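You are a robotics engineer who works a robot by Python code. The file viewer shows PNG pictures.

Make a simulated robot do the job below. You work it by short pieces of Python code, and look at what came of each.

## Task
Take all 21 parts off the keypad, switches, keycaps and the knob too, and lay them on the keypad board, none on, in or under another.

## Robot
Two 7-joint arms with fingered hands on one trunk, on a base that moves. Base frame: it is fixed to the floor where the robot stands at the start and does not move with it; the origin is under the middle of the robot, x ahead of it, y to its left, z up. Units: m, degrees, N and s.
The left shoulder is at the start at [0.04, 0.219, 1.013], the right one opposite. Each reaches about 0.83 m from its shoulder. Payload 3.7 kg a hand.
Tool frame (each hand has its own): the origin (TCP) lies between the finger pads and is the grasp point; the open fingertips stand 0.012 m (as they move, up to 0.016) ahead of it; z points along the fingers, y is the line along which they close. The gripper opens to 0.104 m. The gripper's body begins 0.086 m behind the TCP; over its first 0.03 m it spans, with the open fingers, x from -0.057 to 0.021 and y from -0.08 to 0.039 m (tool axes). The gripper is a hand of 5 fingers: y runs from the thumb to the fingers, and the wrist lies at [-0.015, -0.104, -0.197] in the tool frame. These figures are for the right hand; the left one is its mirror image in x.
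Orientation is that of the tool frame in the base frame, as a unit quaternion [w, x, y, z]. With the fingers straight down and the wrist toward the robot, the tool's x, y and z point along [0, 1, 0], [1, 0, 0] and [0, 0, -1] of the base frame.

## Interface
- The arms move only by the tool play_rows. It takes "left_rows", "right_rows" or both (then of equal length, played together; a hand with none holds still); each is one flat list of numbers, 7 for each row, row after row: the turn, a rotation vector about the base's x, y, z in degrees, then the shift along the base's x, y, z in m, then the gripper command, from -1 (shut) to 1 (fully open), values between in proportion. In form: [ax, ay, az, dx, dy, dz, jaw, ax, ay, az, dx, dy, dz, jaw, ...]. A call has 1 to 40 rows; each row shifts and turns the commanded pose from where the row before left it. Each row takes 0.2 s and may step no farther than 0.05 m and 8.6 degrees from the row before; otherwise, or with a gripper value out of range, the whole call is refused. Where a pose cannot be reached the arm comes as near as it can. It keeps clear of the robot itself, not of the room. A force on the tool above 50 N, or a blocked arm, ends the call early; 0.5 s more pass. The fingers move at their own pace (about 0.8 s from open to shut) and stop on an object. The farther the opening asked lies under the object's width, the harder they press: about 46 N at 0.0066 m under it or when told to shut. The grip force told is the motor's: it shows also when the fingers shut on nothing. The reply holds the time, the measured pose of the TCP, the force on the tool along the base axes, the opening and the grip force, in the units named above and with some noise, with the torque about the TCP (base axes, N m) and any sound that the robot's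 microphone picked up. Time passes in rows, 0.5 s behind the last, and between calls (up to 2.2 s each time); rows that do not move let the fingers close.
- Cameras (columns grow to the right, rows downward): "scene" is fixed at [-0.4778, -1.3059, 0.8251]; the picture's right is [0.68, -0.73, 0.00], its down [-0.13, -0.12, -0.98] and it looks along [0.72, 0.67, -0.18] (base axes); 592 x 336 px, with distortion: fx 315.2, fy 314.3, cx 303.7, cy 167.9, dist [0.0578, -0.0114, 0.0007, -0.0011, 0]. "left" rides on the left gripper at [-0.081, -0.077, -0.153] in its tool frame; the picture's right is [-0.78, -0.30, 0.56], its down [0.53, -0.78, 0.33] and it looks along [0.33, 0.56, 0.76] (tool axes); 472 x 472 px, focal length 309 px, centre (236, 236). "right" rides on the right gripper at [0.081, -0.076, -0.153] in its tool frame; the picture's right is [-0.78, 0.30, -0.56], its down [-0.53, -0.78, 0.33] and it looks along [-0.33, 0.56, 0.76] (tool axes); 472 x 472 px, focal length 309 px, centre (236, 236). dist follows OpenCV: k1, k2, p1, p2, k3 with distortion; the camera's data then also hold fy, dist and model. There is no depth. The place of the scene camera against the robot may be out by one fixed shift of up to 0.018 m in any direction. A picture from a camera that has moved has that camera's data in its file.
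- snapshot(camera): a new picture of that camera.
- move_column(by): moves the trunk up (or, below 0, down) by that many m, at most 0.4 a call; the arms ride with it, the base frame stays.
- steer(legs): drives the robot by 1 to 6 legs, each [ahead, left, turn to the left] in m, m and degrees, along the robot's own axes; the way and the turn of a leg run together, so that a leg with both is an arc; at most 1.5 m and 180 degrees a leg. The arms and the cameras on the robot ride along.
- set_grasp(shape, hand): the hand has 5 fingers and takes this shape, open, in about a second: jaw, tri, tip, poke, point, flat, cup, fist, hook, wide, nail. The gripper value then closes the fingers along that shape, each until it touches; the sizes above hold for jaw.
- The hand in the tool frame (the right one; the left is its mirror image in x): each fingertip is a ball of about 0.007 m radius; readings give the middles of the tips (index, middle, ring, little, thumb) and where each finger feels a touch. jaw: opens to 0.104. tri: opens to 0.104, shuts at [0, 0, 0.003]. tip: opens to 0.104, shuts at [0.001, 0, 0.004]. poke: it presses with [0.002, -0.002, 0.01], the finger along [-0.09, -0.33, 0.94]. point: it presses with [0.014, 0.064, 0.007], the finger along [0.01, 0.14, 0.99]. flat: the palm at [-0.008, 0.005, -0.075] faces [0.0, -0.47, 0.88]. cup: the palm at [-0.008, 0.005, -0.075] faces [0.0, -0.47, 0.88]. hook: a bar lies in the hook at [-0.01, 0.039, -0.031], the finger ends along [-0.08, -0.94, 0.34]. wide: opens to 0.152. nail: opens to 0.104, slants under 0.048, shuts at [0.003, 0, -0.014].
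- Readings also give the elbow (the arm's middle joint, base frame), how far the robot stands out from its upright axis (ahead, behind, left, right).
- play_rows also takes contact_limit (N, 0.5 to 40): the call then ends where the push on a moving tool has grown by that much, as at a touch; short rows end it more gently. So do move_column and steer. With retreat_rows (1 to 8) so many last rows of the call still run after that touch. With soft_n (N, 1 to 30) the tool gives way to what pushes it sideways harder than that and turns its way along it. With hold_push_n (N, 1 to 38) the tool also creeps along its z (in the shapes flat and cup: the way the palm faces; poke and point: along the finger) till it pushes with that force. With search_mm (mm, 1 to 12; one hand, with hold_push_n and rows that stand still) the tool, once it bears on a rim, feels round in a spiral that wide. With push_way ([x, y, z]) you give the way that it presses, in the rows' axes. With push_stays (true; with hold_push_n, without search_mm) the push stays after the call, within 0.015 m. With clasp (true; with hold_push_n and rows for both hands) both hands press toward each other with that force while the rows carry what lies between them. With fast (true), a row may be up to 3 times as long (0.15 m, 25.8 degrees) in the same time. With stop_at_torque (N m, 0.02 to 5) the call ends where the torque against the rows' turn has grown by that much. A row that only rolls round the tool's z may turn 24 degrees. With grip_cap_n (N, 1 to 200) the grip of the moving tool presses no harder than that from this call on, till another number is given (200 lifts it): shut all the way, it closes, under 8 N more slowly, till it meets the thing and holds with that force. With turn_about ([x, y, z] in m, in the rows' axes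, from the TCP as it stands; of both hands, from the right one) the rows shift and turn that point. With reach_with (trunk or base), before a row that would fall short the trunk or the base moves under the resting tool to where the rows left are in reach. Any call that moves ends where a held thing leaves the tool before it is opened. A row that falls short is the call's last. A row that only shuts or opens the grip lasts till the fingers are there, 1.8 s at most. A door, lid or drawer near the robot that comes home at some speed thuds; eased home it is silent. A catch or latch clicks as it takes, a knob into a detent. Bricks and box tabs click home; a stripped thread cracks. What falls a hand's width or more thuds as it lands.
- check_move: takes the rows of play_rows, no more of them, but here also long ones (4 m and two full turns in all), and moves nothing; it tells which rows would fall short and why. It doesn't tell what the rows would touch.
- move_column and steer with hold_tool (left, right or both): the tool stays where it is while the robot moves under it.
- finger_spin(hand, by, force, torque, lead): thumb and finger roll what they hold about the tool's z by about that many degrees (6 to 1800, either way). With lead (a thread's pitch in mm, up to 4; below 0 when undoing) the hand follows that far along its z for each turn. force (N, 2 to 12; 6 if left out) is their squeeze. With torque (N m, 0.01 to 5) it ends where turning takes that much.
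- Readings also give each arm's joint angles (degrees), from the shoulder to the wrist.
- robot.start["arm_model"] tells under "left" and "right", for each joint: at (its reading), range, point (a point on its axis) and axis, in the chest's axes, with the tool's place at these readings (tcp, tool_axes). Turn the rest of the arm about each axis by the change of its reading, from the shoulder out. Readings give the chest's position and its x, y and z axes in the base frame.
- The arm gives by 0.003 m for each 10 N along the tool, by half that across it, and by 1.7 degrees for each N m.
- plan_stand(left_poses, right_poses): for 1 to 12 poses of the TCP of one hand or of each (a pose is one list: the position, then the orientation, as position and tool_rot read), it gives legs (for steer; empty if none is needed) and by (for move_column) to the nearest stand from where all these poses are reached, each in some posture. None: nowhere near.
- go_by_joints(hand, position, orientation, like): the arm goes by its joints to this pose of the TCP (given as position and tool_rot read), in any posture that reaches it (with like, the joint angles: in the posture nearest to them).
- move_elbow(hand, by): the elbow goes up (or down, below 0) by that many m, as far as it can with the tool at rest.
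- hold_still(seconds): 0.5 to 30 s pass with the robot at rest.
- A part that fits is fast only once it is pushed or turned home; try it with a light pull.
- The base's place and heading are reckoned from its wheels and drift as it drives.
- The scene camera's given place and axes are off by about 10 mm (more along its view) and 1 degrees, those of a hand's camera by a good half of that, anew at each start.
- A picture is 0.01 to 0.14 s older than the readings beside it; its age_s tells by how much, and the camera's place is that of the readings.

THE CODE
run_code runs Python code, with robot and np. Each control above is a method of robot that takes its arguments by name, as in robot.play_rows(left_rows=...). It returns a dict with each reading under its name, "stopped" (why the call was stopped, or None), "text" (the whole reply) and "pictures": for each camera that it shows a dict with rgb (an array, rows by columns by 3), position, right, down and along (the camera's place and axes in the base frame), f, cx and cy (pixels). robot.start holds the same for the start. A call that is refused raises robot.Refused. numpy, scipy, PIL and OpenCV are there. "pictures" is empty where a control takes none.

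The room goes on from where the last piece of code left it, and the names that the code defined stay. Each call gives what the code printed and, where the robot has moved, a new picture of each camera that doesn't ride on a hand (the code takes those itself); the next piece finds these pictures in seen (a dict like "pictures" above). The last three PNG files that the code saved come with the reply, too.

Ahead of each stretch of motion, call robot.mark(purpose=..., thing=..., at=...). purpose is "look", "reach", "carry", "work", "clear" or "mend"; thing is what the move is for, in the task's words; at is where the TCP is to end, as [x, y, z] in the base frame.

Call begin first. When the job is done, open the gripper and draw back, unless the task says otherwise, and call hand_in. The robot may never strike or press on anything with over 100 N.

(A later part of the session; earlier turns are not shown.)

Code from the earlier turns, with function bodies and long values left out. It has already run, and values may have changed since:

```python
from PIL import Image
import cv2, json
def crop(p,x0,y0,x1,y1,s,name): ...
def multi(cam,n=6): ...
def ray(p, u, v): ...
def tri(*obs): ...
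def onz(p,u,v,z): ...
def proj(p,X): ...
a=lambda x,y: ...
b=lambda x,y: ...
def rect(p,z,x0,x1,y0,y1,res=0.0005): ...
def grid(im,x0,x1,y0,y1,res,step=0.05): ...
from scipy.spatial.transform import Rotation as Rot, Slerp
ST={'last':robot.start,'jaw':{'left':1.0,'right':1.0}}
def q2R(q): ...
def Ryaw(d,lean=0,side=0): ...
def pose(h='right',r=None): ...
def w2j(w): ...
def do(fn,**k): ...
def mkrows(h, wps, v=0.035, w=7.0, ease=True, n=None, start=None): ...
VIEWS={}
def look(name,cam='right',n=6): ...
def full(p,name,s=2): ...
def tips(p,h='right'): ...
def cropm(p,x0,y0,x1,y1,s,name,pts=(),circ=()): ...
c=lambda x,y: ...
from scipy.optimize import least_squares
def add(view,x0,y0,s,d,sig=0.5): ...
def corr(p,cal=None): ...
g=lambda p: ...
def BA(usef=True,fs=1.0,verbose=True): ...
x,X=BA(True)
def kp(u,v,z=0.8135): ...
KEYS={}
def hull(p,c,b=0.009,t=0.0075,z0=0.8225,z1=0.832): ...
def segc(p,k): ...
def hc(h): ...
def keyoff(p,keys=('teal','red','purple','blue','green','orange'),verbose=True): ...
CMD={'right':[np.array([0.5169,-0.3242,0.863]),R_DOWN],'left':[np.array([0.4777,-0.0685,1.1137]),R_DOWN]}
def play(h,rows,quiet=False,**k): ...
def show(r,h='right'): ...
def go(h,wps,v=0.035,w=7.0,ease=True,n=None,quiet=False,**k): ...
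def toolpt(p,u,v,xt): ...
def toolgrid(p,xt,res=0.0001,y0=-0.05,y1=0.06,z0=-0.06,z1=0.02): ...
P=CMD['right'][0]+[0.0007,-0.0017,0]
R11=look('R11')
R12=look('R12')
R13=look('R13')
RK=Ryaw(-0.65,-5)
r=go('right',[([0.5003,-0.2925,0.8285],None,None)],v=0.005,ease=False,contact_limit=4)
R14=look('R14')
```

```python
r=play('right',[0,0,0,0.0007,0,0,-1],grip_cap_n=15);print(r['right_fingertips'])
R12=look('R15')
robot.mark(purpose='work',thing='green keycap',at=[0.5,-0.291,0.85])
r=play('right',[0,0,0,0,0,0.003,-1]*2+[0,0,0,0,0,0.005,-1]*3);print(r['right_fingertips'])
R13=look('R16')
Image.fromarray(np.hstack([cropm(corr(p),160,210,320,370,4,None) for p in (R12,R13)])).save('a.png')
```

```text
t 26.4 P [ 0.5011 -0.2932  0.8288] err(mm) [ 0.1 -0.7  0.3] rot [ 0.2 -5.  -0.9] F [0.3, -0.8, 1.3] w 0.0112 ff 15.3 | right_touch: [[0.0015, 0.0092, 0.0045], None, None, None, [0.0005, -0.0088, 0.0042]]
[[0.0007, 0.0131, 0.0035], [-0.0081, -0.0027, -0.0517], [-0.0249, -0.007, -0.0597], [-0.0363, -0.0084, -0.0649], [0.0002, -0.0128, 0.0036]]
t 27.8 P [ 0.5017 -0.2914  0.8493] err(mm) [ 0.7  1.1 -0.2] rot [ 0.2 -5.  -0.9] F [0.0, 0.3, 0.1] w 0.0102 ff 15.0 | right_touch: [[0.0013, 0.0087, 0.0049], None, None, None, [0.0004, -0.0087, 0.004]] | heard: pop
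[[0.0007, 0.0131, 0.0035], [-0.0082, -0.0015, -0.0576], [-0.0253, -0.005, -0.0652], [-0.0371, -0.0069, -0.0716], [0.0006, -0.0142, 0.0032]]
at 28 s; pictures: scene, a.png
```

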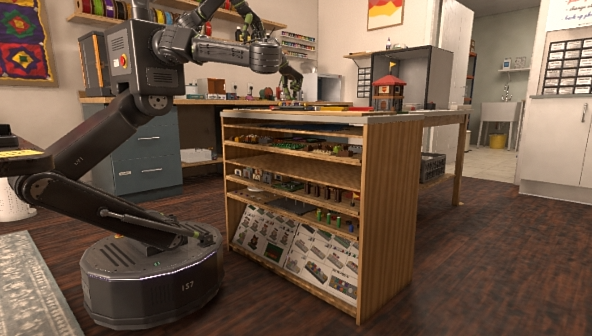

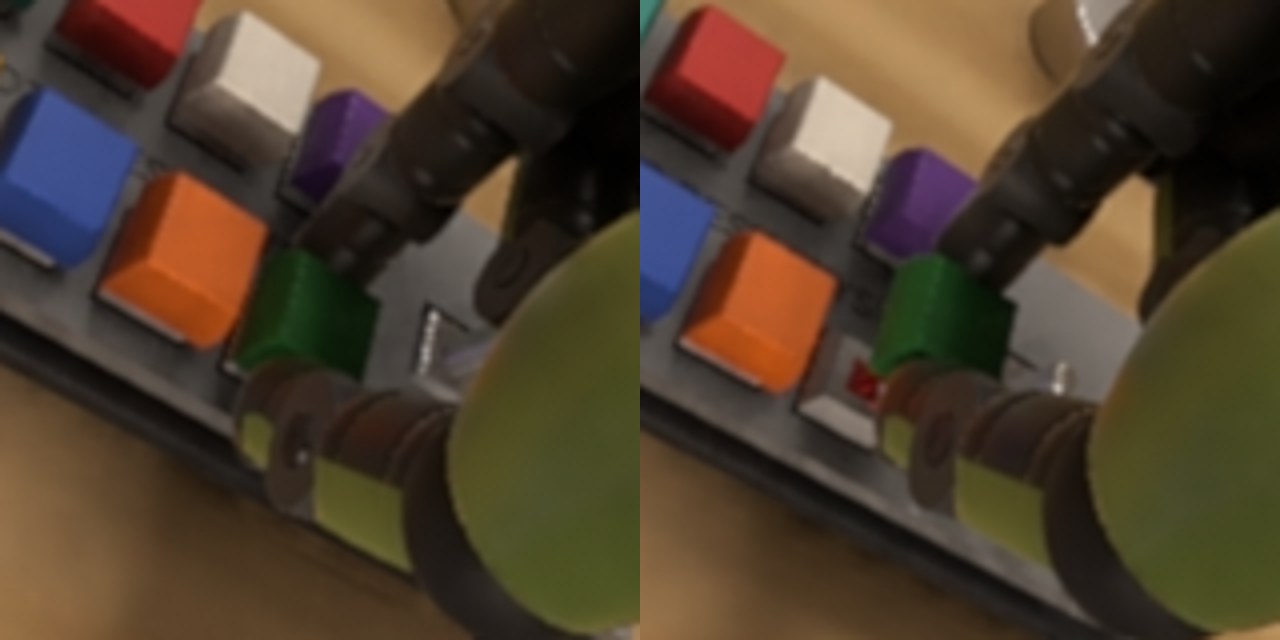

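```python
def bez(P0,P1,zt,n=12,r=0.02):
    # rounded arch from P0 to P1 with top height zt
    P0=np.array(P0,float);P1=np.array(P1,float);A=np.r_[P0[:2],max(zt,P0[2])];B=np.r_[P1[:2],max(zt,P1[2])]
    L=np.linalg.norm(B-A);u=(B-A)/max(L,1e-9);pts=[]
    for C,Pa,Pb in ((A,A-np.array([0,0,min(r,A[2]-P0[2])]),A+u*min(r,L/2)),(B,B-u*min(r,L/2),B-np.array([0,0,min(r,B[2]-P1[2])]))):
        for t in np.linspace(0,1,6): pts.append((1-t)**2*Pa+2*t*(1-t)*C+t*t*Pb)
    return pts+[P1]
def arch(P1,zt,R=None,jaw=None,h='right',v=0.03,r=0.02,jaw_from=0.25,extra=(),**k):
    P0,R0_=CMD[h];pts=bez(P0,P1,zt,r=r);j0=ST['jaw'][h]
    d=np.cumsum([np.linalg.norm(b-a) for a,b in zip([P0]+pts[:-1],pts)]);f=d/d[-1]
    sl=Slerp([0,1],Rot.concatenate([R0_,R if R is not None else R0_]))
    wps=[]
    for p,s in zip(pts,f):
        t=float(np.clip((s-0.1)/0.75,0,1))
        wps.append((p,sl(t),j0))
    rows=np.array(mkrows(h,wps+list(extra),v,7.0,True,None,start=tuple(CMD[h]))).reshape(-1,7)
    if jaw is not None: rows[int(np.ceil(len(rows)*jaw_from)):,6]=jaw
    return play(h,[float(x) for x in rows.ravel()],**k)
robot.mark(purpose='carry',thing='green keycap',at=[0.595,-0.28,0.805])
r=arch([0.595,-0.28,0.812],0.858)
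r=go('right',[([0.595,-0.28,0.80],None,None)],v=0.002,ease=False,contact_limit=2.5)
p1=look('g1')
robot.mark(purpose='clear',thing='green keycap',at=[0.595,-0.28,0.84])
r=play('right',[0,0,0,0,0,0.0005,w2j(0.026)])
p2=look('g2')
Image.fromarray(np.hstack([cropm(corr(p),160,210,320,370,4,None) for p in (p1,p2)])).save('a.png')
```

```text
t 29.6 P [ 0.5965 -0.2797  0.8116] err(mm) [ 1.5  0.3 -0.4] rot [ 0.1 -4.8 -0.9] F [0.0, -0.2, 0.2] w 0.0102 ff 14.8 | right_touch: [[0.0009, 0.0079, 0.0053], None, None, None, [0.0011, -0.0089, 0.0037]]
t 31.4 P [ 0.5961 -0.2794  0.8056] err(mm) [1.1 0.6 0. ] rot [ 0.1 -4.8 -0.9] F [-0.7, -0.3, 1.3] w 0.0097 ff 15.6 STOP: stopped in row 6 (right hand): the force on the tool changed by as much as was asked; the commanded pose now l | right_touch: [[0.0012, 0.0093, 0.0046], None, None, None, [-0.0004, -0.009, 0.0053]]
t 32.6 P [ 0.5956 -0.2793  0.8052] err(mm) [ 0.6  0.7 -0.9] rot [ 0.1 -4.8 -0.9] F [0.4, 0.3, 0.9] w 0.031 ff 0.0 | right_touch: [None, None, None, None, [0.0039, -0.0263, 0.0117]]
at 33 s; pictures: scene, a.png
```

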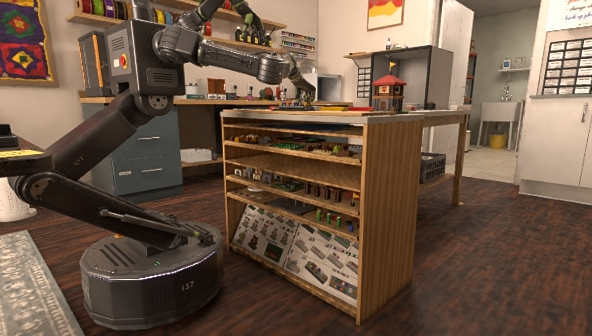

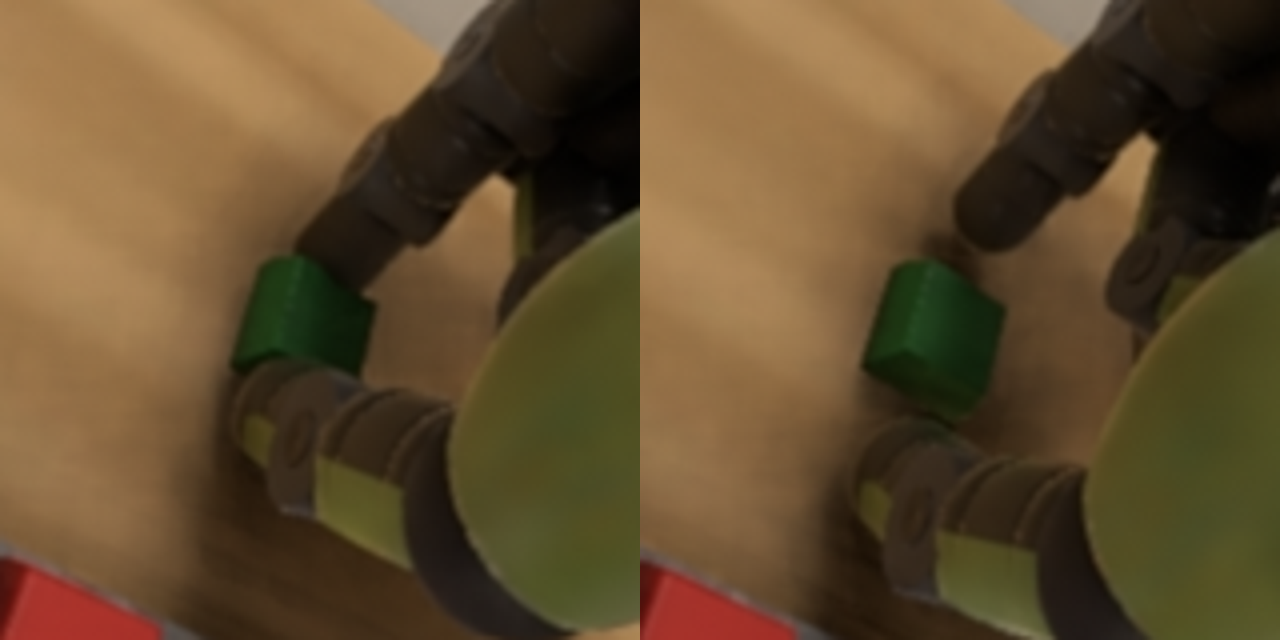

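```python
def pick_cap(k,off=(0.0002,-0.0013),z=0.8285,w=0.019,R=RK,keys=None):
    T=kp(*KEYS[k],z)+np.r_[off,0]
    robot.mark(purpose='reach',thing=k+' keycap',at=[float(t) for t in T])
    r=arch(T+[0,0,0.0175],0.858,R=R,jaw=w2j(w),jaw_from=0.35)
    ft=np.array(r['right_fingertips']);print('tips',ft[0],ft[4])
    p=look(k+'_hover',n=2)
    if keys: keyoff(p,keys)
    e=pose()[0]-CMD['right'][0];e[2]=0
    r=go('right',[(T-0.6*e,None,None)],v=0.005,ease=False,contact_limit=4)
    if r['stopped'] and pose()[0][2]>z+0.0015: return False
    p1=look(k+'_open',n=2)
    r=play('right',[0,0,0,0.0005,0,0,-1],grip_cap_n=15)
    t=r.get('right_touch')
    if not t or t[0] is None or t[4] is None or max(t[0][2],t[4][2])>0.0075: return False
    robot.mark(purpose='work',thing=k+' keycap',at=[float(T[0]),float(T[1]),0.85])
    r=play('right',[0,0,0,0,0,0.003,-1]*2+[0,0,0,0,0,0.005,-1]*2)
    p2=look(k+'_up',n=2)
    IMS.append(np.hstack([cropm(corr(p),160,210,320,370,2.5,None) for p in (p1,p2)]))
    return r['stopped'] is None and r['right_grip_width']>0.006
def place(thing,xy,z=0.807,zt=0.858,w=0.026,R=None):
    robot.mark(purpose='carry',thing=thing,at=[xy[0],xy[1],z])
    r=arch([xy[0],xy[1],z+0.006],zt,R=R,extra=[([xy[0],xy[1],z+0.0059],None,None)])
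    if r['stopped']: return False
    r=go('right',[([xy[0],xy[1],z],None,None)],v=0.003,ease=False,contact_limit=3)
    robot.mark(purpose='clear',thing=thing,at=[xy[0],xy[1],z+0.04])
    r=play('right',[0,0,0,0,0,0,w2j(w)])
    p=look(thing+'_down',n=2)
    im=cropm(corr(p),160,210,320,370,2.5,None)
    if IMS and IMS[-1].shape[1]==800: IMS[-1]=np.hstack([IMS[-1],im])
    else: IMS.append(im)
    return True
def flush(name='a.png'):
    if not IMS: full(look('tmp'),name);return
    W=max(i.shape[1] for i in IMS)
    Image.fromarray(np.vstack([np.pad(i,((0,0),(0,W-i.shape[1]),(0,0))) for i in IMS])).save(name);IMS.clear()
IMS=[]
ok=pick_cap('orange',keys=('teal','red','blue'));print(ok)
if ok: ok=place('orange keycap',(0.595,-0.25))
flush()
```

```text
t 34.5 P [ 0.5014 -0.2701  0.8464] err(mm) [ 0.6 -0.1  0.4] rot [ 0.2 -4.9 -0.9] F [-0.7, 0.3, -0.2] w 0.0185 ff 0.1
tips [0.0003 0.014  0.0021] [ 0.0002 -0.0175  0.0028]
true-cam minus read [ 0.0041  0.0009 -0.004 ] xy only [0.0013 0.0022] rms px 0.18196863864595092 [0.86, 0.98, 0.95]
t 35.7 P [ 0.4993 -0.2693  0.827 ] err(mm) [-1.1  0.7 -1.5] rot [ 0.2 -4.9 -0.9] F [0.2, -0.6, 0.7] w 0.0205 ff 0.1 | right_touch: [[-0.0005, 0.0147, 0.004], None, None, None, None]
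t 37.0 P [ 0.4994 -0.2696  0.8273] err(mm) [-1.5  0.4 -1.2] rot [ 0.2 -4.9 -0.7] F [0.0, -0.4, 1.6] w 0.0172 ff 15.2 | right_touch: [[0.0008, 0.0098, 0.0041], None, None, None, [-0.0001, -0.0078, 0.0042]]
t 38.2 P [ 0.5009 -0.2693  0.8452] err(mm) [-0.   0.7  0.7] rot [ 0.2 -4.9 -0.7] F [1.0, -0.9, -0.5] w 0.0165 ff 15.1 | right_touch: [[0.0001, 0.0097, 0.0041], None, None, None, [-0.0005, -0.008, 0.0043]] | heard: pop
True
t 40.0 P [ 0.594  -0.2495  0.8127] err(mm) [-1.   0.5 -0.2] rot [ 0.2 -4.9 -0.7] F [-0.2, 0.1, 0.7] w 0.0165 ff 14.9 | right_touch: [[0.0, 0.0101, 0.0037], None, None, None, [-0.0001, -0.0065, 0.0041]]
t 40.7 P [ 0.5952 -0.2493  0.8073] err(mm) [0.2 0.7 0.3] rot [ 0.2 -4.9 -0.7] F [-0.8, 0.5, 1.0] w 0.0165 ff 15.3 | right_touch: [[-0.0002, 0.0094, 0.004], None, None, None, [-0.0001, -0.0063, 0.0047]]
t 42.0 P [ 0.5952 -0.2494  0.8075] err(mm) [0.2 0.6 0.5] rot [ 0.2 -4.9 -0.7] F [0.6, -0.3, -0.7] w 0.0237 ff 0.1 | right_mean force: [-0.18, -0.07, 0.01]
at 42 s; pictures: scene, a.png
```

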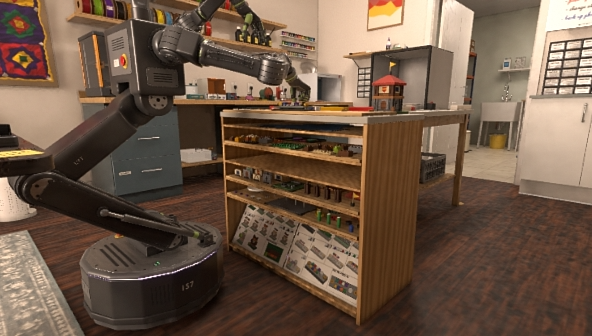

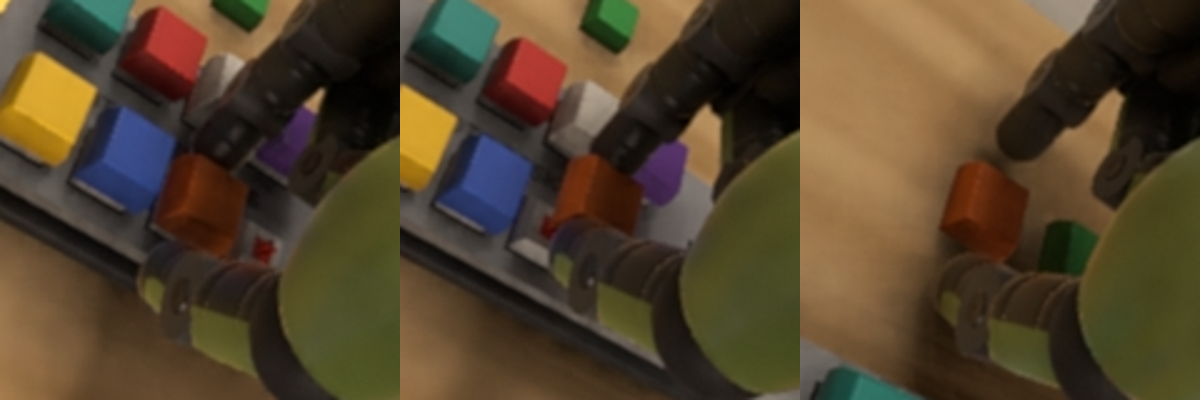

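```python
def pick_cap(k,off=(0.0002,-0.0013),z=0.8285,w=0.019,R=RK,keys=None):
    T=kp(*KEYS[k],z)+np.r_[off,0]
    robot.mark(purpose='reach',thing=k+' keycap',at=[float(t) for t in T])
    r=arch(T+[0,0,0.016],0.858,R=R,jaw=w2j(w),jaw_from=0.35)
    p=look(k+'_hover',n=2)
    if keys: keyoff(p,keys)
    r=go('right',[(T,None,None)],v=0.005,ease=False,contact_limit=4)
    p1=look(k+'_open',n=2)
    if r['stopped'] and pose()[0][2]>z+0.0015: return False
    r=play('right',[0,0,0,0.0005,0,0,-1],grip_cap_n=15)
    t=r.get('right_touch')
    if not t or t[0] is None or t[4] is None or max(t[0][2],t[4][2])>0.0075: return False
    robot.mark(purpose='work',thing=k+' keycap',at=[float(T[0]),float(T[1]),0.845])
    r=play('right',[0,0,0,0,0,0.003,-1]*2+[0,0,0,0,0,0.005,-1]*2)
    p2=look(k+'_up',n=2)
    IMS.append(np.hstack([cropm(corr(p),160,210,320,370,2.5,None) for p in (p1,p2)]))
    return r['stopped'] is None and r['right_grip_width']>0.006
def archrows(P1,zt,R=None,jaw=None,h='right',v=0.03,r=0.02,jaw_from=0.25):
    P0,R0_=CMD[h];pts=bez(P0,P1,zt,r=r);j0=ST['jaw'][h]
    d=np.cumsum([np.linalg.norm(b-a) for a,b in zip([P0]+pts[:-1],pts)]);f=d/d[-1]
    sl=Slerp([0,1],Rot.concatenate([R0_,R if R is not None else R0_]))
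    wps=[(p,sl(float(np.clip((s-0.1)/0.75,0,1))),j0) for p,s in zip(pts,f)]
    rows=np.array(mkrows(h,wps,v,7.0,True,None,start=tuple(CMD[h]))).reshape(-1,7)
    if jaw is not None: rows[int(np.ceil(len(rows)*jaw_from)):,6]=jaw
    return [float(x) for x in rows.ravel()]
def place(thing,xy,z=0.8072,zt=0.858,w=0.026,R=None,v=0.03):
    robot.mark(purpose='carry',thing=thing,at=[xy[0],xy[1],z])
    rows=archrows([xy[0],xy[1],z+0.007],zt,R=R,v=v)+[0,0,0,0,0,-0.005,-1, 0,0,0,0,0,-0.002,-1]
    r=play('right',rows)
    if r['stopped']: return False
    robot.mark(purpose='clear',thing=thing,at=[xy[0],xy[1],z+0.04])
    r=play('right',[0,0,0,0,0,0,w2j(w)])
    p=look(thing+'_down',n=2)
    im=cropm(corr(p),160,210,320,370,2.5,None)
    if IMS and IMS[-1].shape[1]==800: IMS[-1]=np.hstack([IMS[-1],im])
    else: IMS.append(im)
    return True
for k,y in (('blue',-0.22),('yellow',-0.19)):
    ok=pick_cap(k,keys=('teal','red') if k=='blue' else None);print(k,ok)
    if ok: ok=place(k+' keycap',(0.595,y))
    if not ok: break
flush()
```

```text
t 43.9 P [ 0.5016 -0.249   0.8425] err(mm) [ 0.5 -1.  -2. ] rot [ 0.2 -4.9 -0.7] F [-0.5, -0.2, -0.8] w 0.0197 ff 0.0
true-cam minus read [-0.0075  0.0043  0.012 ] xy only [ 0.0017 -0.001 ] rms px 0.9055868322904325 [0.89, 0.62]
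t 45.2 P [ 0.5011 -0.2476  0.8283] err(mm) [ 0.   0.4 -0.2] rot [ 0.2 -4.9 -0.7] F [0.3, -0.2, 0.9] w 0.0197 ff 0.0 | right_touch: [[0.0003, 0.0225, 0.0025], None, None, None, None]
t 46.3 P [ 0.5013 -0.2477  0.8285] err(mm) [-0.3  0.3  0. ] rot [ 0.2 -4.9 -0.7] F [1.0, -1.1, 1.1] w 0.0121 ff 15.0 | right_touch: [[0.0014, 0.0088, 0.0052], None, None, None, [0.0003, -0.0099, 0.0041]]
t 47.5 P [ 0.5008 -0.2477  0.8462] err(mm) [-0.8  0.3  1.7] rot [ 0.2 -4.7 -0.7] F [0.0, 0.2, 0.1] w 0.0122 ff 14.6 | right_touch: [[0.002, 0.0095, 0.0047], None, None, None, [-0.0001, -0.0086, 0.0034]] | heard: pop
blue True
t 49.7 P [ 0.5956 -0.2207  0.8075] err(mm) [ 0.6 -0.7  0.3] rot [ 0.2 -4.7 -0.7] F [0.0, 0.3, 0.0] w 0.0123 ff 15.0 | right_touch: [[0.0007, 0.0092, 0.0052], None, None, None, [0.0001, -0.0083, 0.004]]
t 51.0 P [ 0.5955 -0.2207  0.8077] err(mm) [ 0.5 -0.7  0.5] rot [ 0.2 -4.7 -0.7] F [-1.3, -0.7, -0.1] w 0.0248 ff 0.0 | right_mean force: [-0.05, 0.12, -0.21]
t 52.8 P [ 0.5008 -0.2256  0.8436] err(mm) [-0.5  0.4 -0.9] rot [ 0.2 -5.1 -0.7] F [-0.5, 0.3, 0.2] w 0.0174 ff 0.0
t 54.1 P [ 0.5021 -0.2247  0.8289] err(mm) [0.8 1.3 0.4] rot [ 0.2 -5.1 -0.7] F [-1.0, -0.8, 2.1] w 0.0174 ff 0.1 | right_touch: [[0.0012, 0.0236, 0.0019], None, None, None, None]
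t 55.2 P [ 0.5022 -0.225   0.8288] err(mm) [0.4 1.  0.3] rot [ 0.2 -4.9 -0.7] F [-0.8, -0.1, 0.9] w 0.0146 ff 15.2 | right_touch: [[0.0006, 0.0087, 0.0041], None, None, None, [0.0007, -0.009, 0.0028]]
t 56.4 P [ 0.5015 -0.2259  0.8425] err(mm) [-0.3  0.1 -2. ] rot [ 0.2 -4.9 -0.7] F [0.5, -0.5, -0.1] w 0.0136 ff 14.9 | right_touch: [[0.0001, 0.009, 0.0042], None, None, None, [0.0002, -0.0089, 0.0041]] | heard: pop
yellow True
t 58.7 P [ 0.596  -0.1883  0.8086] err(mm) [1.  1.7 1.4] rot [ 0.2 -4.9 -0.7] F [0.3, 0.7, 0.0] w 0.0136 ff 15.2 | right_touch: [[-0.0008, 0.0091, 0.0045], None, None, None, [-0.0003, -0.0091, 0.0046]]
t 60.0 P [ 0.596  -0.1881  0.8086] err(mm) [1.  1.9 1.4] rot [ 0.2 -4.9 -0.7] F [-0.7, -0.2, 0.0] w 0.0259 ff 0.1 | right_mean force: [0.26, 0.05, -0.12]
at 60 s; pictures: scene, a.png
```

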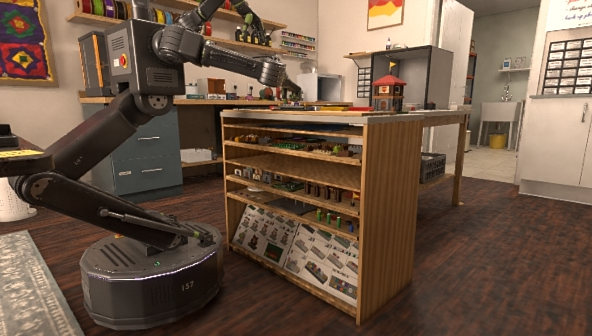

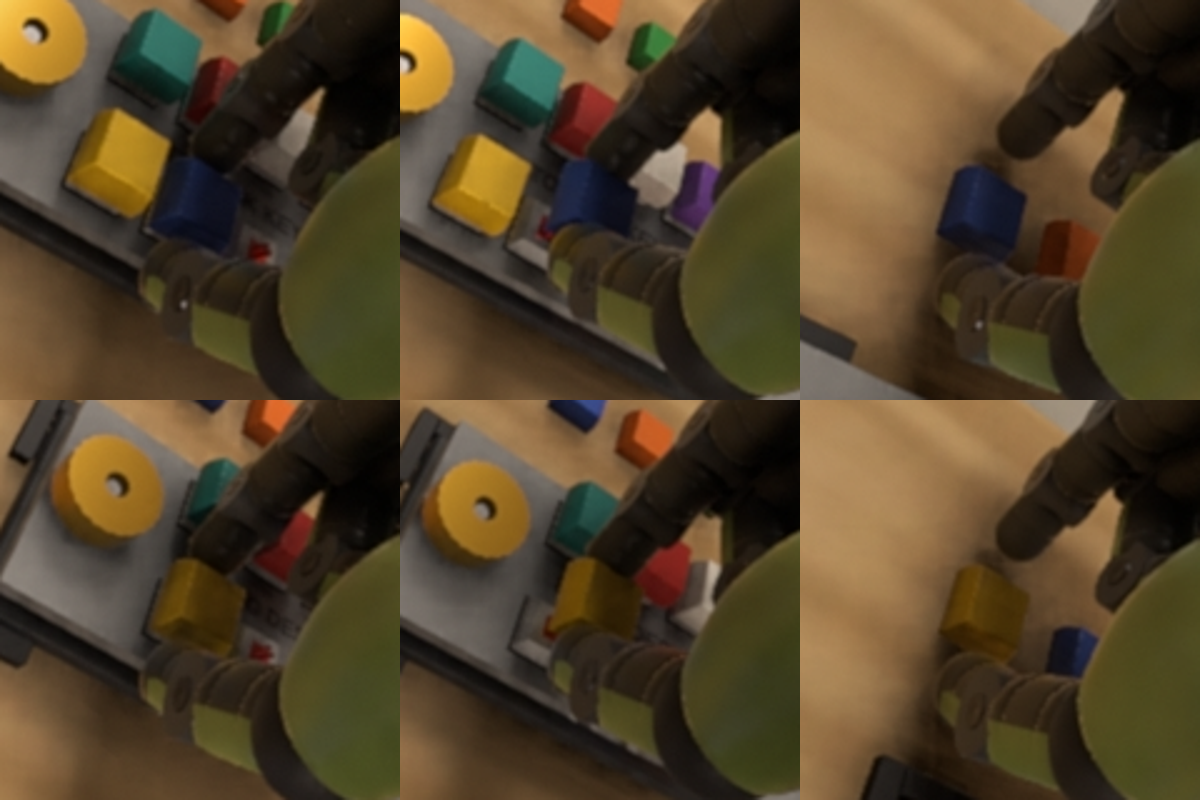

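```python
RF=Ryaw(-0.65,-2)
ok=pick_cap('teal',off=(0.0005,-0.0013),R=RF);print(ok)
if ok: ok=place('teal keycap',(0.641,-0.19),z=0.8062,zt=0.855,w=0.024)
flush()
```

```text
t 61.7 P [ 0.5326 -0.2254  0.8444] err(mm) [-0.   1.  -0.1] rot [ 0.3 -1.9 -0.6] F [0.6, -0.1, -0.4] w 0.0182 ff 0.2
t 62.8 P [ 0.5331 -0.2256  0.8276] err(mm) [ 0.5  0.8 -0.9] rot [ 0.4 -1.9 -0.6] F [0.3, -0.2, -0.2] w 0.0201 ff 0.0
t 63.9 P [ 0.5328 -0.2261  0.828 ] err(mm) [-0.3  0.3 -0.5] rot [ 0.3 -1.9 -0.6] F [-0.1, 0.0, 1.8] w 0.0128 ff 15.2 | right_touch: [[0.0032, 0.0107, 0.0052], None, None, None, [-0.0004, -0.0078, 0.0043]] | heard: pop
t 65.2 P [ 0.5326 -0.226   0.8444] err(mm) [-0.5  0.4 -0.1] rot [ 0.3 -1.9 -0.5] F [0.4, -0.4, 0.7] w 0.0128 ff 15.4 | right_touch: [[0.0008, 0.0093, 0.0055], None, None, None, [0.0034, -0.0082, 0.0043]]
True
t 67.7 P [ 0.6422 -0.1895  0.8055] err(mm) [ 1.2  0.5 -0.7] rot [ 0.2 -1.9 -0.6] F [0.1, -0.3, -0.4] w 0.0129 ff 14.2 | right_touch: [[0.0008, 0.008, 0.0045], None, None, None, [0.0007, -0.0078, 0.0035]]
t 69.2 P [ 0.6423 -0.1891  0.8057] err(mm) [ 1.3  0.9 -0.5] rot [ 0.3 -1.9 -0.6] F [-0.1, 0.5, 0.1] w 0.022 ff 0.1 | right_mean force: [0.01, -0.03, -0.13]
at 69 s; pictures: scene, a.png
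```

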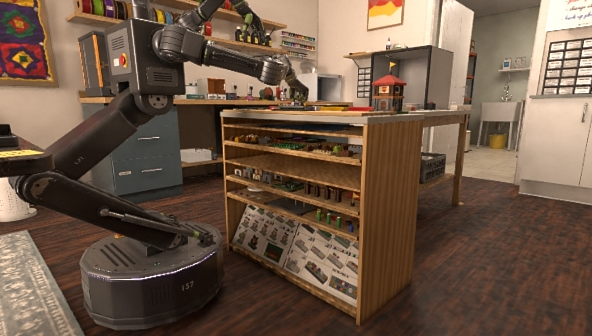

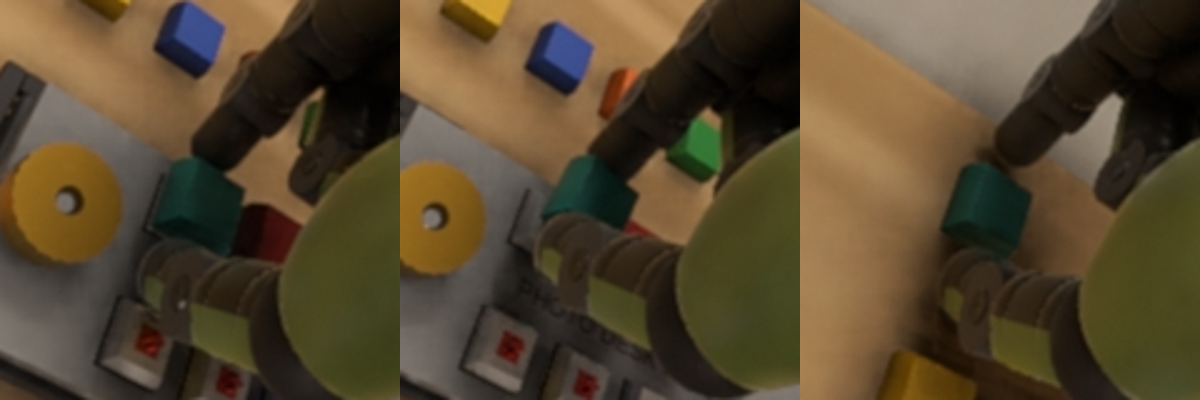

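```python
for k,y in (('red',-0.22),('white',-0.25),('purple',-0.28)):
    ok=pick_cap(k,off=(0.0005,-0.0007),R=RF);print(k,ok)
    if ok: ok=place(k+' keycap',(0.640,y),z=0.8062,zt=0.853,w=0.024)
    if not ok: break
flush()
```

```text
t 71.4 P [ 0.5328 -0.2488  0.8441] err(mm) [ 0.4 -1.  -0.4] rot [ 0.3 -1.9 -0.6] F [0.7, -0.1, 0.3] w 0.0186 ff 0.0
t 72.7 P [ 0.5335 -0.2467  0.8275] err(mm) [ 1.1  1.1 -1. ] rot [ 0.5 -1.9 -0.6] F [0.4, 0.9, -0.4] w 0.0187 ff 0.0
t 73.8 P [ 0.5338 -0.2469  0.8275] err(mm) [ 0.9  0.9 -1. ] rot [ 0.2 -1.9 -0.6] F [-1.5, -0.1, 0.7] w 0.0141 ff 14.6 | right_touch: [[0.0011, 0.0089, 0.0044], None, None, None, [0.0003, -0.0086, 0.0039]]
t 75.0 P [ 0.5333 -0.2461  0.8442] err(mm) [ 0.4  1.7 -0.3] rot [ 0.4 -1.9 -0.6] F [-0.4, 0.6, -0.4] w 0.0139 ff 15.0 | right_touch: [[0.0005, 0.0089, 0.004], None, None, None, [-0.0003, -0.0074, 0.0037]] | heard: pop
red True
t 77.1 P [ 0.6398 -0.2183  0.8045] err(mm) [-0.2  1.7 -1.7] rot [ 0.4 -1.9 -0.6] F [0.0, -1.2, -0.3] w 0.0138 ff 14.7 | right_touch: [[0.0008, 0.0082, 0.0045], None, None, None, [-0.0004, -0.008, 0.0034]]
t 78.4 P [ 0.6398 -0.2182  0.8046] err(mm) [-0.2  1.8 -1.6] rot [ 0.4 -1.9 -0.6] F [-0.2, 0.8, 0.3] w 0.0246 ff 0.0 | right_mean force: [0.19, -0.08, 0.0]
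t 80.5 P [ 0.5317 -0.2694  0.8446] err(mm) [-0.4  0.4  0.1] rot [ 0.4 -1.9 -0.6] F [0.1, 0.8, 0.4] w 0.0199 ff 0.0
t 81.8 P [ 0.5327 -0.2684  0.8298] err(mm) [0.6 1.4 1.3] rot [ 0.4 -1.9 -0.6] F [-0.7, -0.8, -0.3] w 0.0199 ff 0.1 | right_touch: [[-0.0002, 0.0097, 0.005], None, None, None, None]
t 83.1 P [ 0.5322 -0.2685  0.8288] err(mm) [-0.4  1.3  0.3] rot [ 0.5 -1.9 -0.6] F [1.2, -0.8, 1.3] w 0.0124 ff 15.3 | right_touch: [[0.0021, 0.009, 0.0055], None, None, None, [0.0001, -0.0083, 0.0036]] | heard: pop
t 84.3 P [ 0.5321 -0.2677  0.844 ] err(mm) [-0.5  2.1 -0.5] rot [ 0.4 -1.9 -0.6] F [-0.1, 0.5, -0.5] w 0.0124 ff 14.8 | right_touch: [[0.0014, 0.0089, 0.0044], None, None, None, [0.002, -0.0081, 0.0033]]
white True
t 86.5 P [ 0.6413 -0.2513  0.8056] err(mm) [ 1.3 -1.3 -0.6] rot [ 0.4 -1.9 -0.6] F [-0.8, -0.3, -0.4] w 0.0123 ff 15.5 | right_touch: [[0.0004, 0.0098, 0.0053], None, None, None, [0.0016, -0.0085, 0.0038]]
t 87.8 P [ 0.6413 -0.2514  0.806 ] err(mm) [ 1.3 -1.4 -0.2] rot [ 0.4 -1.9 -0.6] F [-0.5, -0.1, 0.6] w 0.0241 ff 0.1 | right_mean force: [0.12, -0.24, -0.12]
t 89.9 P [ 0.5326 -0.2913  0.8442] err(mm) [ 0.7  0.5 -0.3] rot [ 0.4 -1.9 -0.6] F [0.4, 0.5, 1.0] w 0.0195 ff 0.0
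t 91.2 P [ 0.5323 -0.2909  0.828 ] err(mm) [ 0.4  0.9 -0.5] rot [ 0.3 -1.9 -0.5] F [-0.4, 1.0, 0.2] w 0.0194 ff 0.1
t 92.3 P [ 0.5325 -0.2905  0.8282] err(mm) [ 0.1  1.3 -0.3] rot [ 0.3 -1.9 -0.6] F [0.0, -1.5, 1.9] w 0.0139 ff 14.6 | right_touch: [[0.0007, 0.0105, 0.0055], None, None, None, [0.0, -0.0083, 0.0043]]
t 93.5 P [ 0.5334 -0.2909  0.8436] err(mm) [ 1.   0.9 -0.9] rot [ 0.4 -2.  -0.5] F [0.7, 0.3, -0.3] w 0.0134 ff 14.8 | right_touch: [[0.0017, 0.0097, 0.006], None, None, None, [0.0007, -0.0086, 0.0049]] | heard: pop
purple True
t 95.6 P [ 0.6397 -0.2794  0.8068] err(mm) [-0.3  0.6  0.6] rot [ 0.3 -1.9 -0.6] F [-0.6, -0.2, 1.1] w 0.0143 ff 14.9 | right_touch: [[0.001, 0.0092, 0.0054], None, None, None, [0.0003, -0.0082, 0.0044]]
t 96.9 P [ 0.6397 -0.2793  0.8069] err(mm) [-0.3  0.7  0.7] rot [ 0.4 -1.9 -0.6] F [1.1, -1.2, 0.1] w 0.0228 ff 0.0 | right_mean force: [-0.04, -0.09, 0.38]
at 97 s; pictures: scene, a.png
```

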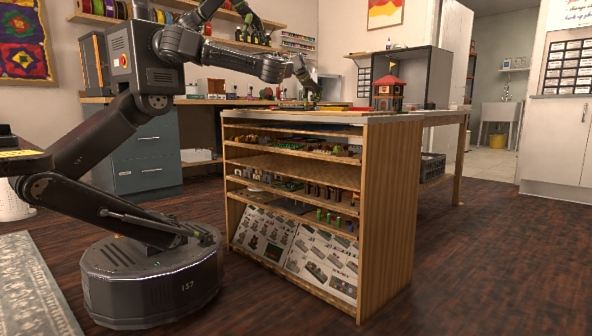

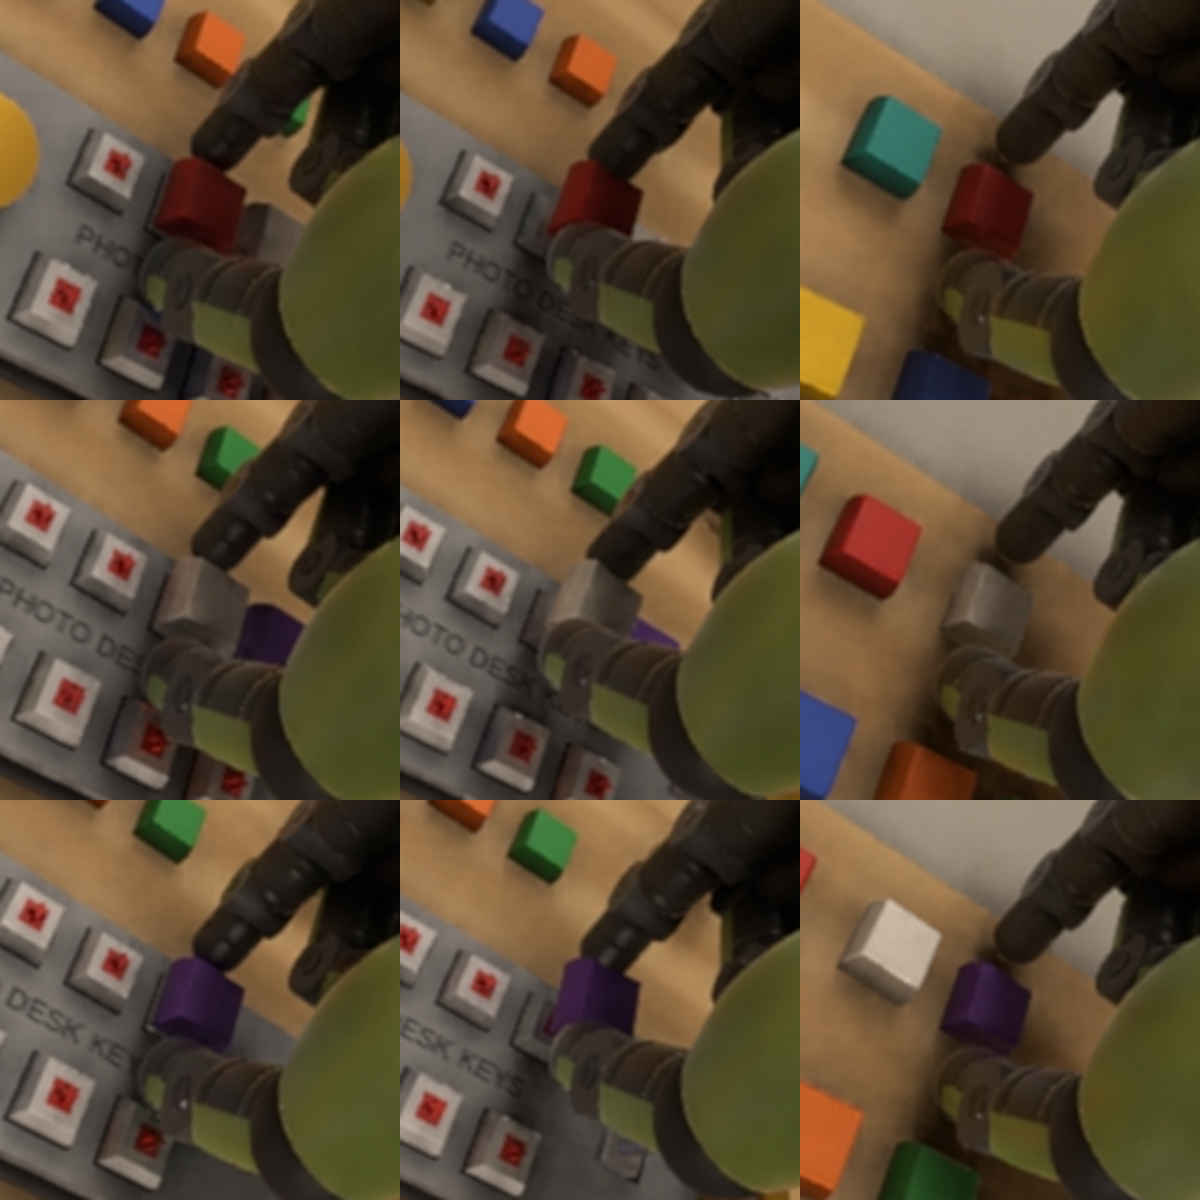

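```python
# fixed camera-in-tool transform (mean over all views)
vs=[p for p in VIEWS.values() if p['cam']=='right']
ct=np.mean([pose('right',p['reading'])[1].inv().apply(p['position']-pose('right',p['reading'])[0]) for p in vs],0)
cr=Rot.concatenate([pose('right',p['reading'])[1].inv()*Rot.from_matrix(np.stack([p['right'],p['down'],p['along']],1)) for p in vs]).mean()
print(ct,cr.as_matrix().T)
def wire(p,im,x0,y0,s,pts,col=(0,255,0),close=True):
    uv=((proj(p,np.array(pts))-[x0,y0])*s*16).astype(np.int32)
    cv2.polylines(im,[uv],close,col,1,cv2.LINE_AA,4)
def sq(c,h,z): return [kp(c[0]+sx*h,c[1]+sy*h,z) for sx,sy in((-1,-1),(-1,1),(1,1),(1,-1))]
crop(VIEWS['purple_open'],60,200,240,380,6,'a.png')
crop(VIEWS['teal_up'],150,250,290,420,6,'b.png')
crop(VIEWS['purple_hover'],60,200,240,380,6,'c.png')
```

```text
[ 0.0807 -0.0768 -0.1521] [[-0.7758  0.2962 -0.5572]
 [-0.5351 -0.7769  0.3319]
 [-0.3345  0.5556  0.7612]]
at 97 s; pictures: a.png, b.png, c.png
```

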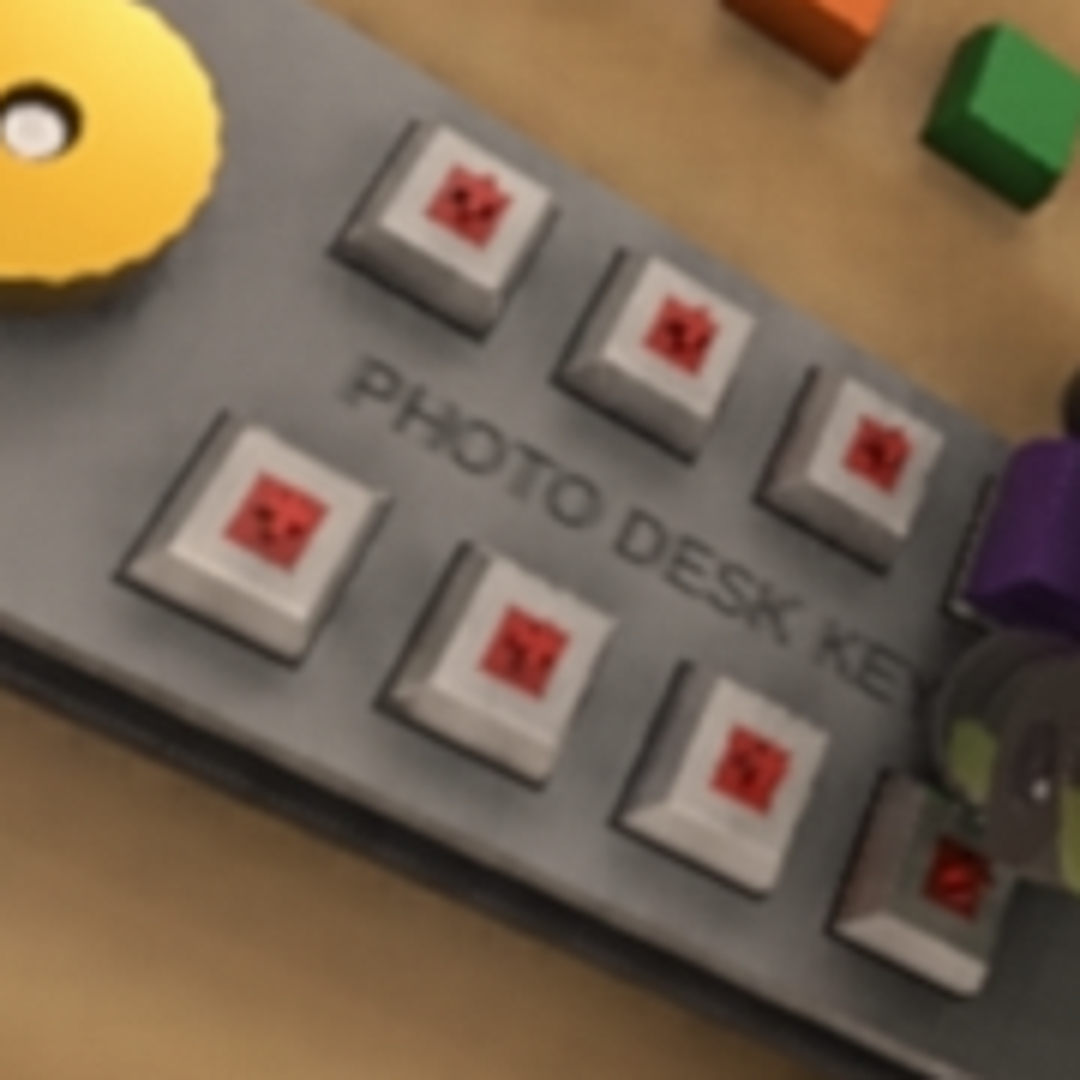

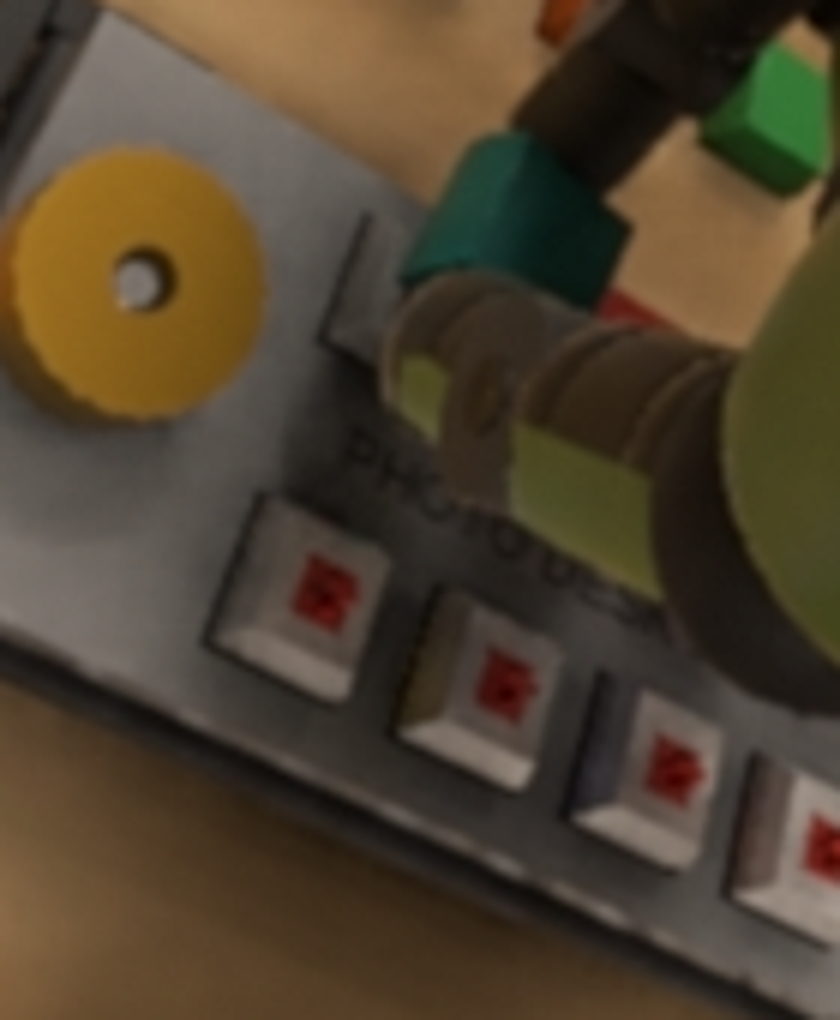

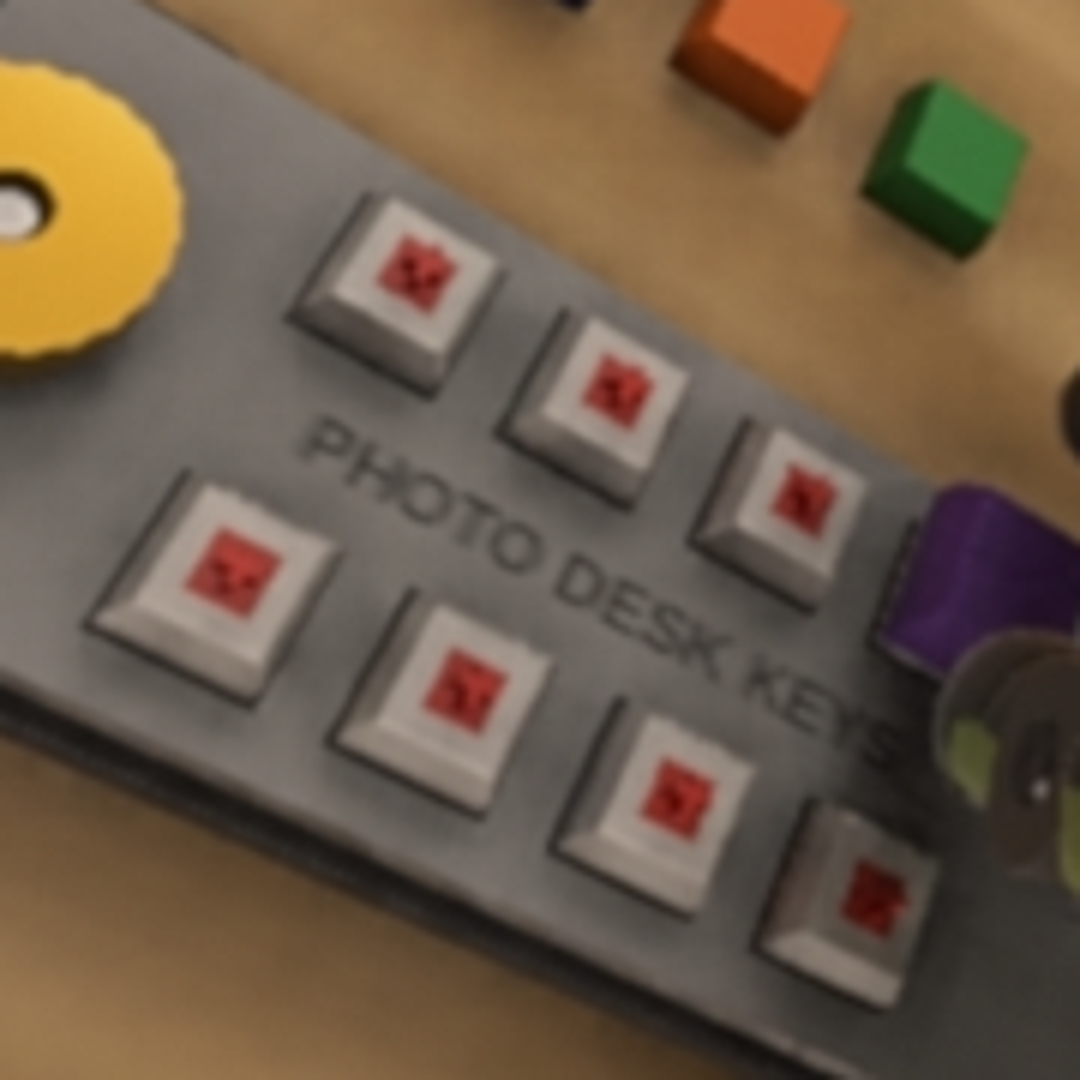

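```python
q=corr(VIEWS['purple_open']);A=lambda x,y:(q,60+x/6,200+y/6)
for nm,base,top in (('teal',[(330,250),(412,120),(560,210),(483,340)],[(378,226),(443,126),(553,198),(492,292)]),
                    ('red',[(552,380),(620,250),None,(692,465)],[(600,357),(655,258),(755,322),(703,418)]),
                    ('white',[(755,502),(812,368),None,(885,575)],[(803,478),(850,377),(943,436),(898,535)]),
                    ('yellow',[(115,577),(222,410),(393,497),(296,666)],[(168,548),(250,428),(372,495),(300,622)]),
                    ('orange',[(615,825),(683,660),None,(770,900)],[(672,795),(722,678),(828,735),(778,858)])):
    B=[onz(*A(*b),0.8135) if b else None for b in base]
    cb=(B[1]+B[3])/2
    def f(x):
        c=x[:2];h=x[2];z=x[3]
        pts=np.array([[cb[0]-h,cb[1]+h,z],[cb[0]+h,cb[1]+h,z],[cb[0]+h,cb[1]-h,z],[cb[0]-h,cb[1]-h,z]])
        return (proj(q,pts)-np.array([A(*t)[1:] for t in top])).ravel()
    s=least_squares(f,[0,0,0.005,0.82],x_scale=1e-3)
    print(nm,cb,cb-kp(*KEYS[nm]),'base',np.abs(B[1]-B[3])[:2],'top half,z',s.x[2:],np.abs(s.fun).max())
```

```text
teal [ 0.5329 -0.2261  0.8135] [ 0.0008 -0.001   0.    ] base [0.016  0.0155] top half,z [0.0058 0.8188] 0.9173969333399441
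red [ 0.5323 -0.249   0.8135] [ 0.0005 -0.0019  0.    ] base [0.0161 0.0155] top half,z [0.0058 0.8191] 0.8334014393110465
white [ 0.5321 -0.2718  0.8135] [ 0.0005 -0.0027  0.    ] base [0.0159 0.0154] top half,z [0.0059 0.819 ] 0.9859190871179351
yellow [ 0.4998 -0.2256  0.8135] [-0.0013 -0.0008  0.    ] base [0.016  0.0155] top half,z [0.0057 0.8185] 0.9553658991057432
orange [ 0.4991 -0.2716  0.8135] [-0.0015 -0.0029  0.    ] base [0.0158 0.0163] top half,z [0.0057 0.819 ] 1.6606833928298101
at 97 s; pictures: none, as the robot has not moved
```

```python
def camfrom(p,P=None,R=None):
    Pm,Rm=pose('right',p['reading']);P=Pm if P is None else P;R=Rm if R is None else R
    q=dict(p);q['position']=P+R.apply(ct);M=(R*cr).as_matrix();q['right'],q['down'],q['along']=M.T
    return corr(q)
def stems(p,z=0.8205):
    S=3;im=cv2.resize(p['rgb'],None,fx=S,fy=S,interpolation=cv2.INTER_CUBIC).astype(float)+3
    rr=im[...,0]/im.sum(2);gb=im[...,1]/im[...,2]
    m=((rr>0.53)&(gb<1.6)).astype(np.uint8);m=cv2.morphologyEx(m,cv2.MORPH_CLOSE,np.ones((5,5)));m=cv2.morphologyEx(m,cv2.MORPH_OPEN,np.ones((5,5)))
    n,lab,st,cen=cv2.connectedComponentsWithStats(m);out={}
    for i in range(1,n):
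        if 40<st[i,4]/S/S<330:
            W=onz(p,*((cen[i]+.5)/S),z)
            for k in KEYS:
                if np.linalg.norm((W-kp(*KEYS[k]))[:2])<0.007: out[k]=(W[:2],int(st[i,4]/S/S))
    return out
for i,(n,f) in enumerate(zip(['yellow','blue','orange','green'],['teal','red','white','purple'])):
    KEYS[n]=(-0.0147,0.053-0.0222*i);KEYS[f]=(0.0173,0.053-0.0222*i)
RS=Ryaw(-0.65,0)
T=kp(*KEYS['purple'],0.8247)+[-0.0004,-0.0005,0]
robot.mark(purpose='reach',thing='switch',at=[float(t) for t in T])
r=play('right',archrows(T+[0,0,0.014],0.85,R=RS,jaw=w2j(0.019),jaw_from=0.35))
p=look('s1_hover');q=camfrom(p,*CMD['right'])
for k,v in stems(q).items(): print(k,v,v[0]-kp(*KEYS[k])[:2])
print(CMD['right'][0],r['right_fingertips'])
cropm(q,130,210,300,380,6,'a.png',circ=[(t,0.007) for t in (CMD['right'][0]+CMD['right'][1].apply(np.array(r['right_fingertips'])))[[0,4]]],pts=[kp(*KEYS[k],0.8195) for k in KEYS]);
```

```text
t 98.8 P [ 0.533  -0.2917  0.8391] err(mm) [0.3 0.5 0.4] rot [ 0.2  0.1 -0.6] F [-0.5, -0.4, 0.5] w 0.0158 ff 0.1
teal (array([ 0.5315, -0.2257]), 55) [-0.0024 -0.0006]
red (array([ 0.5312, -0.2479]), 56) [-0.0024 -0.0006]
white (array([ 0.5311, -0.2703]), 53) [-0.0023 -0.0008]
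yellow (array([ 0.4991, -0.2251]), 88) [-0.0028 -0.0004]
purple (array([ 0.5308, -0.2927]), 53) [-0.0024 -0.001 ]
blue (array([ 0.4988, -0.2474]), 83) [-0.0028 -0.0004]
orange (array([ 0.4985, -0.2697]), 77) [-0.0029 -0.0006]
green (array([ 0.4983, -0.292 ]), 71) [-0.0029 -0.0007]
[ 0.5327 -0.2922  0.8387] [[-0.0011, 0.0164, 0.0043], [-0.0095, -0.0044, -0.0468], [-0.0246, -0.0067, -0.0549], [-0.0362, -0.0081, -0.0622], [-0.0007, -0.0165, 0.0025]]
at 99 s; pictures: scene, a.png
```

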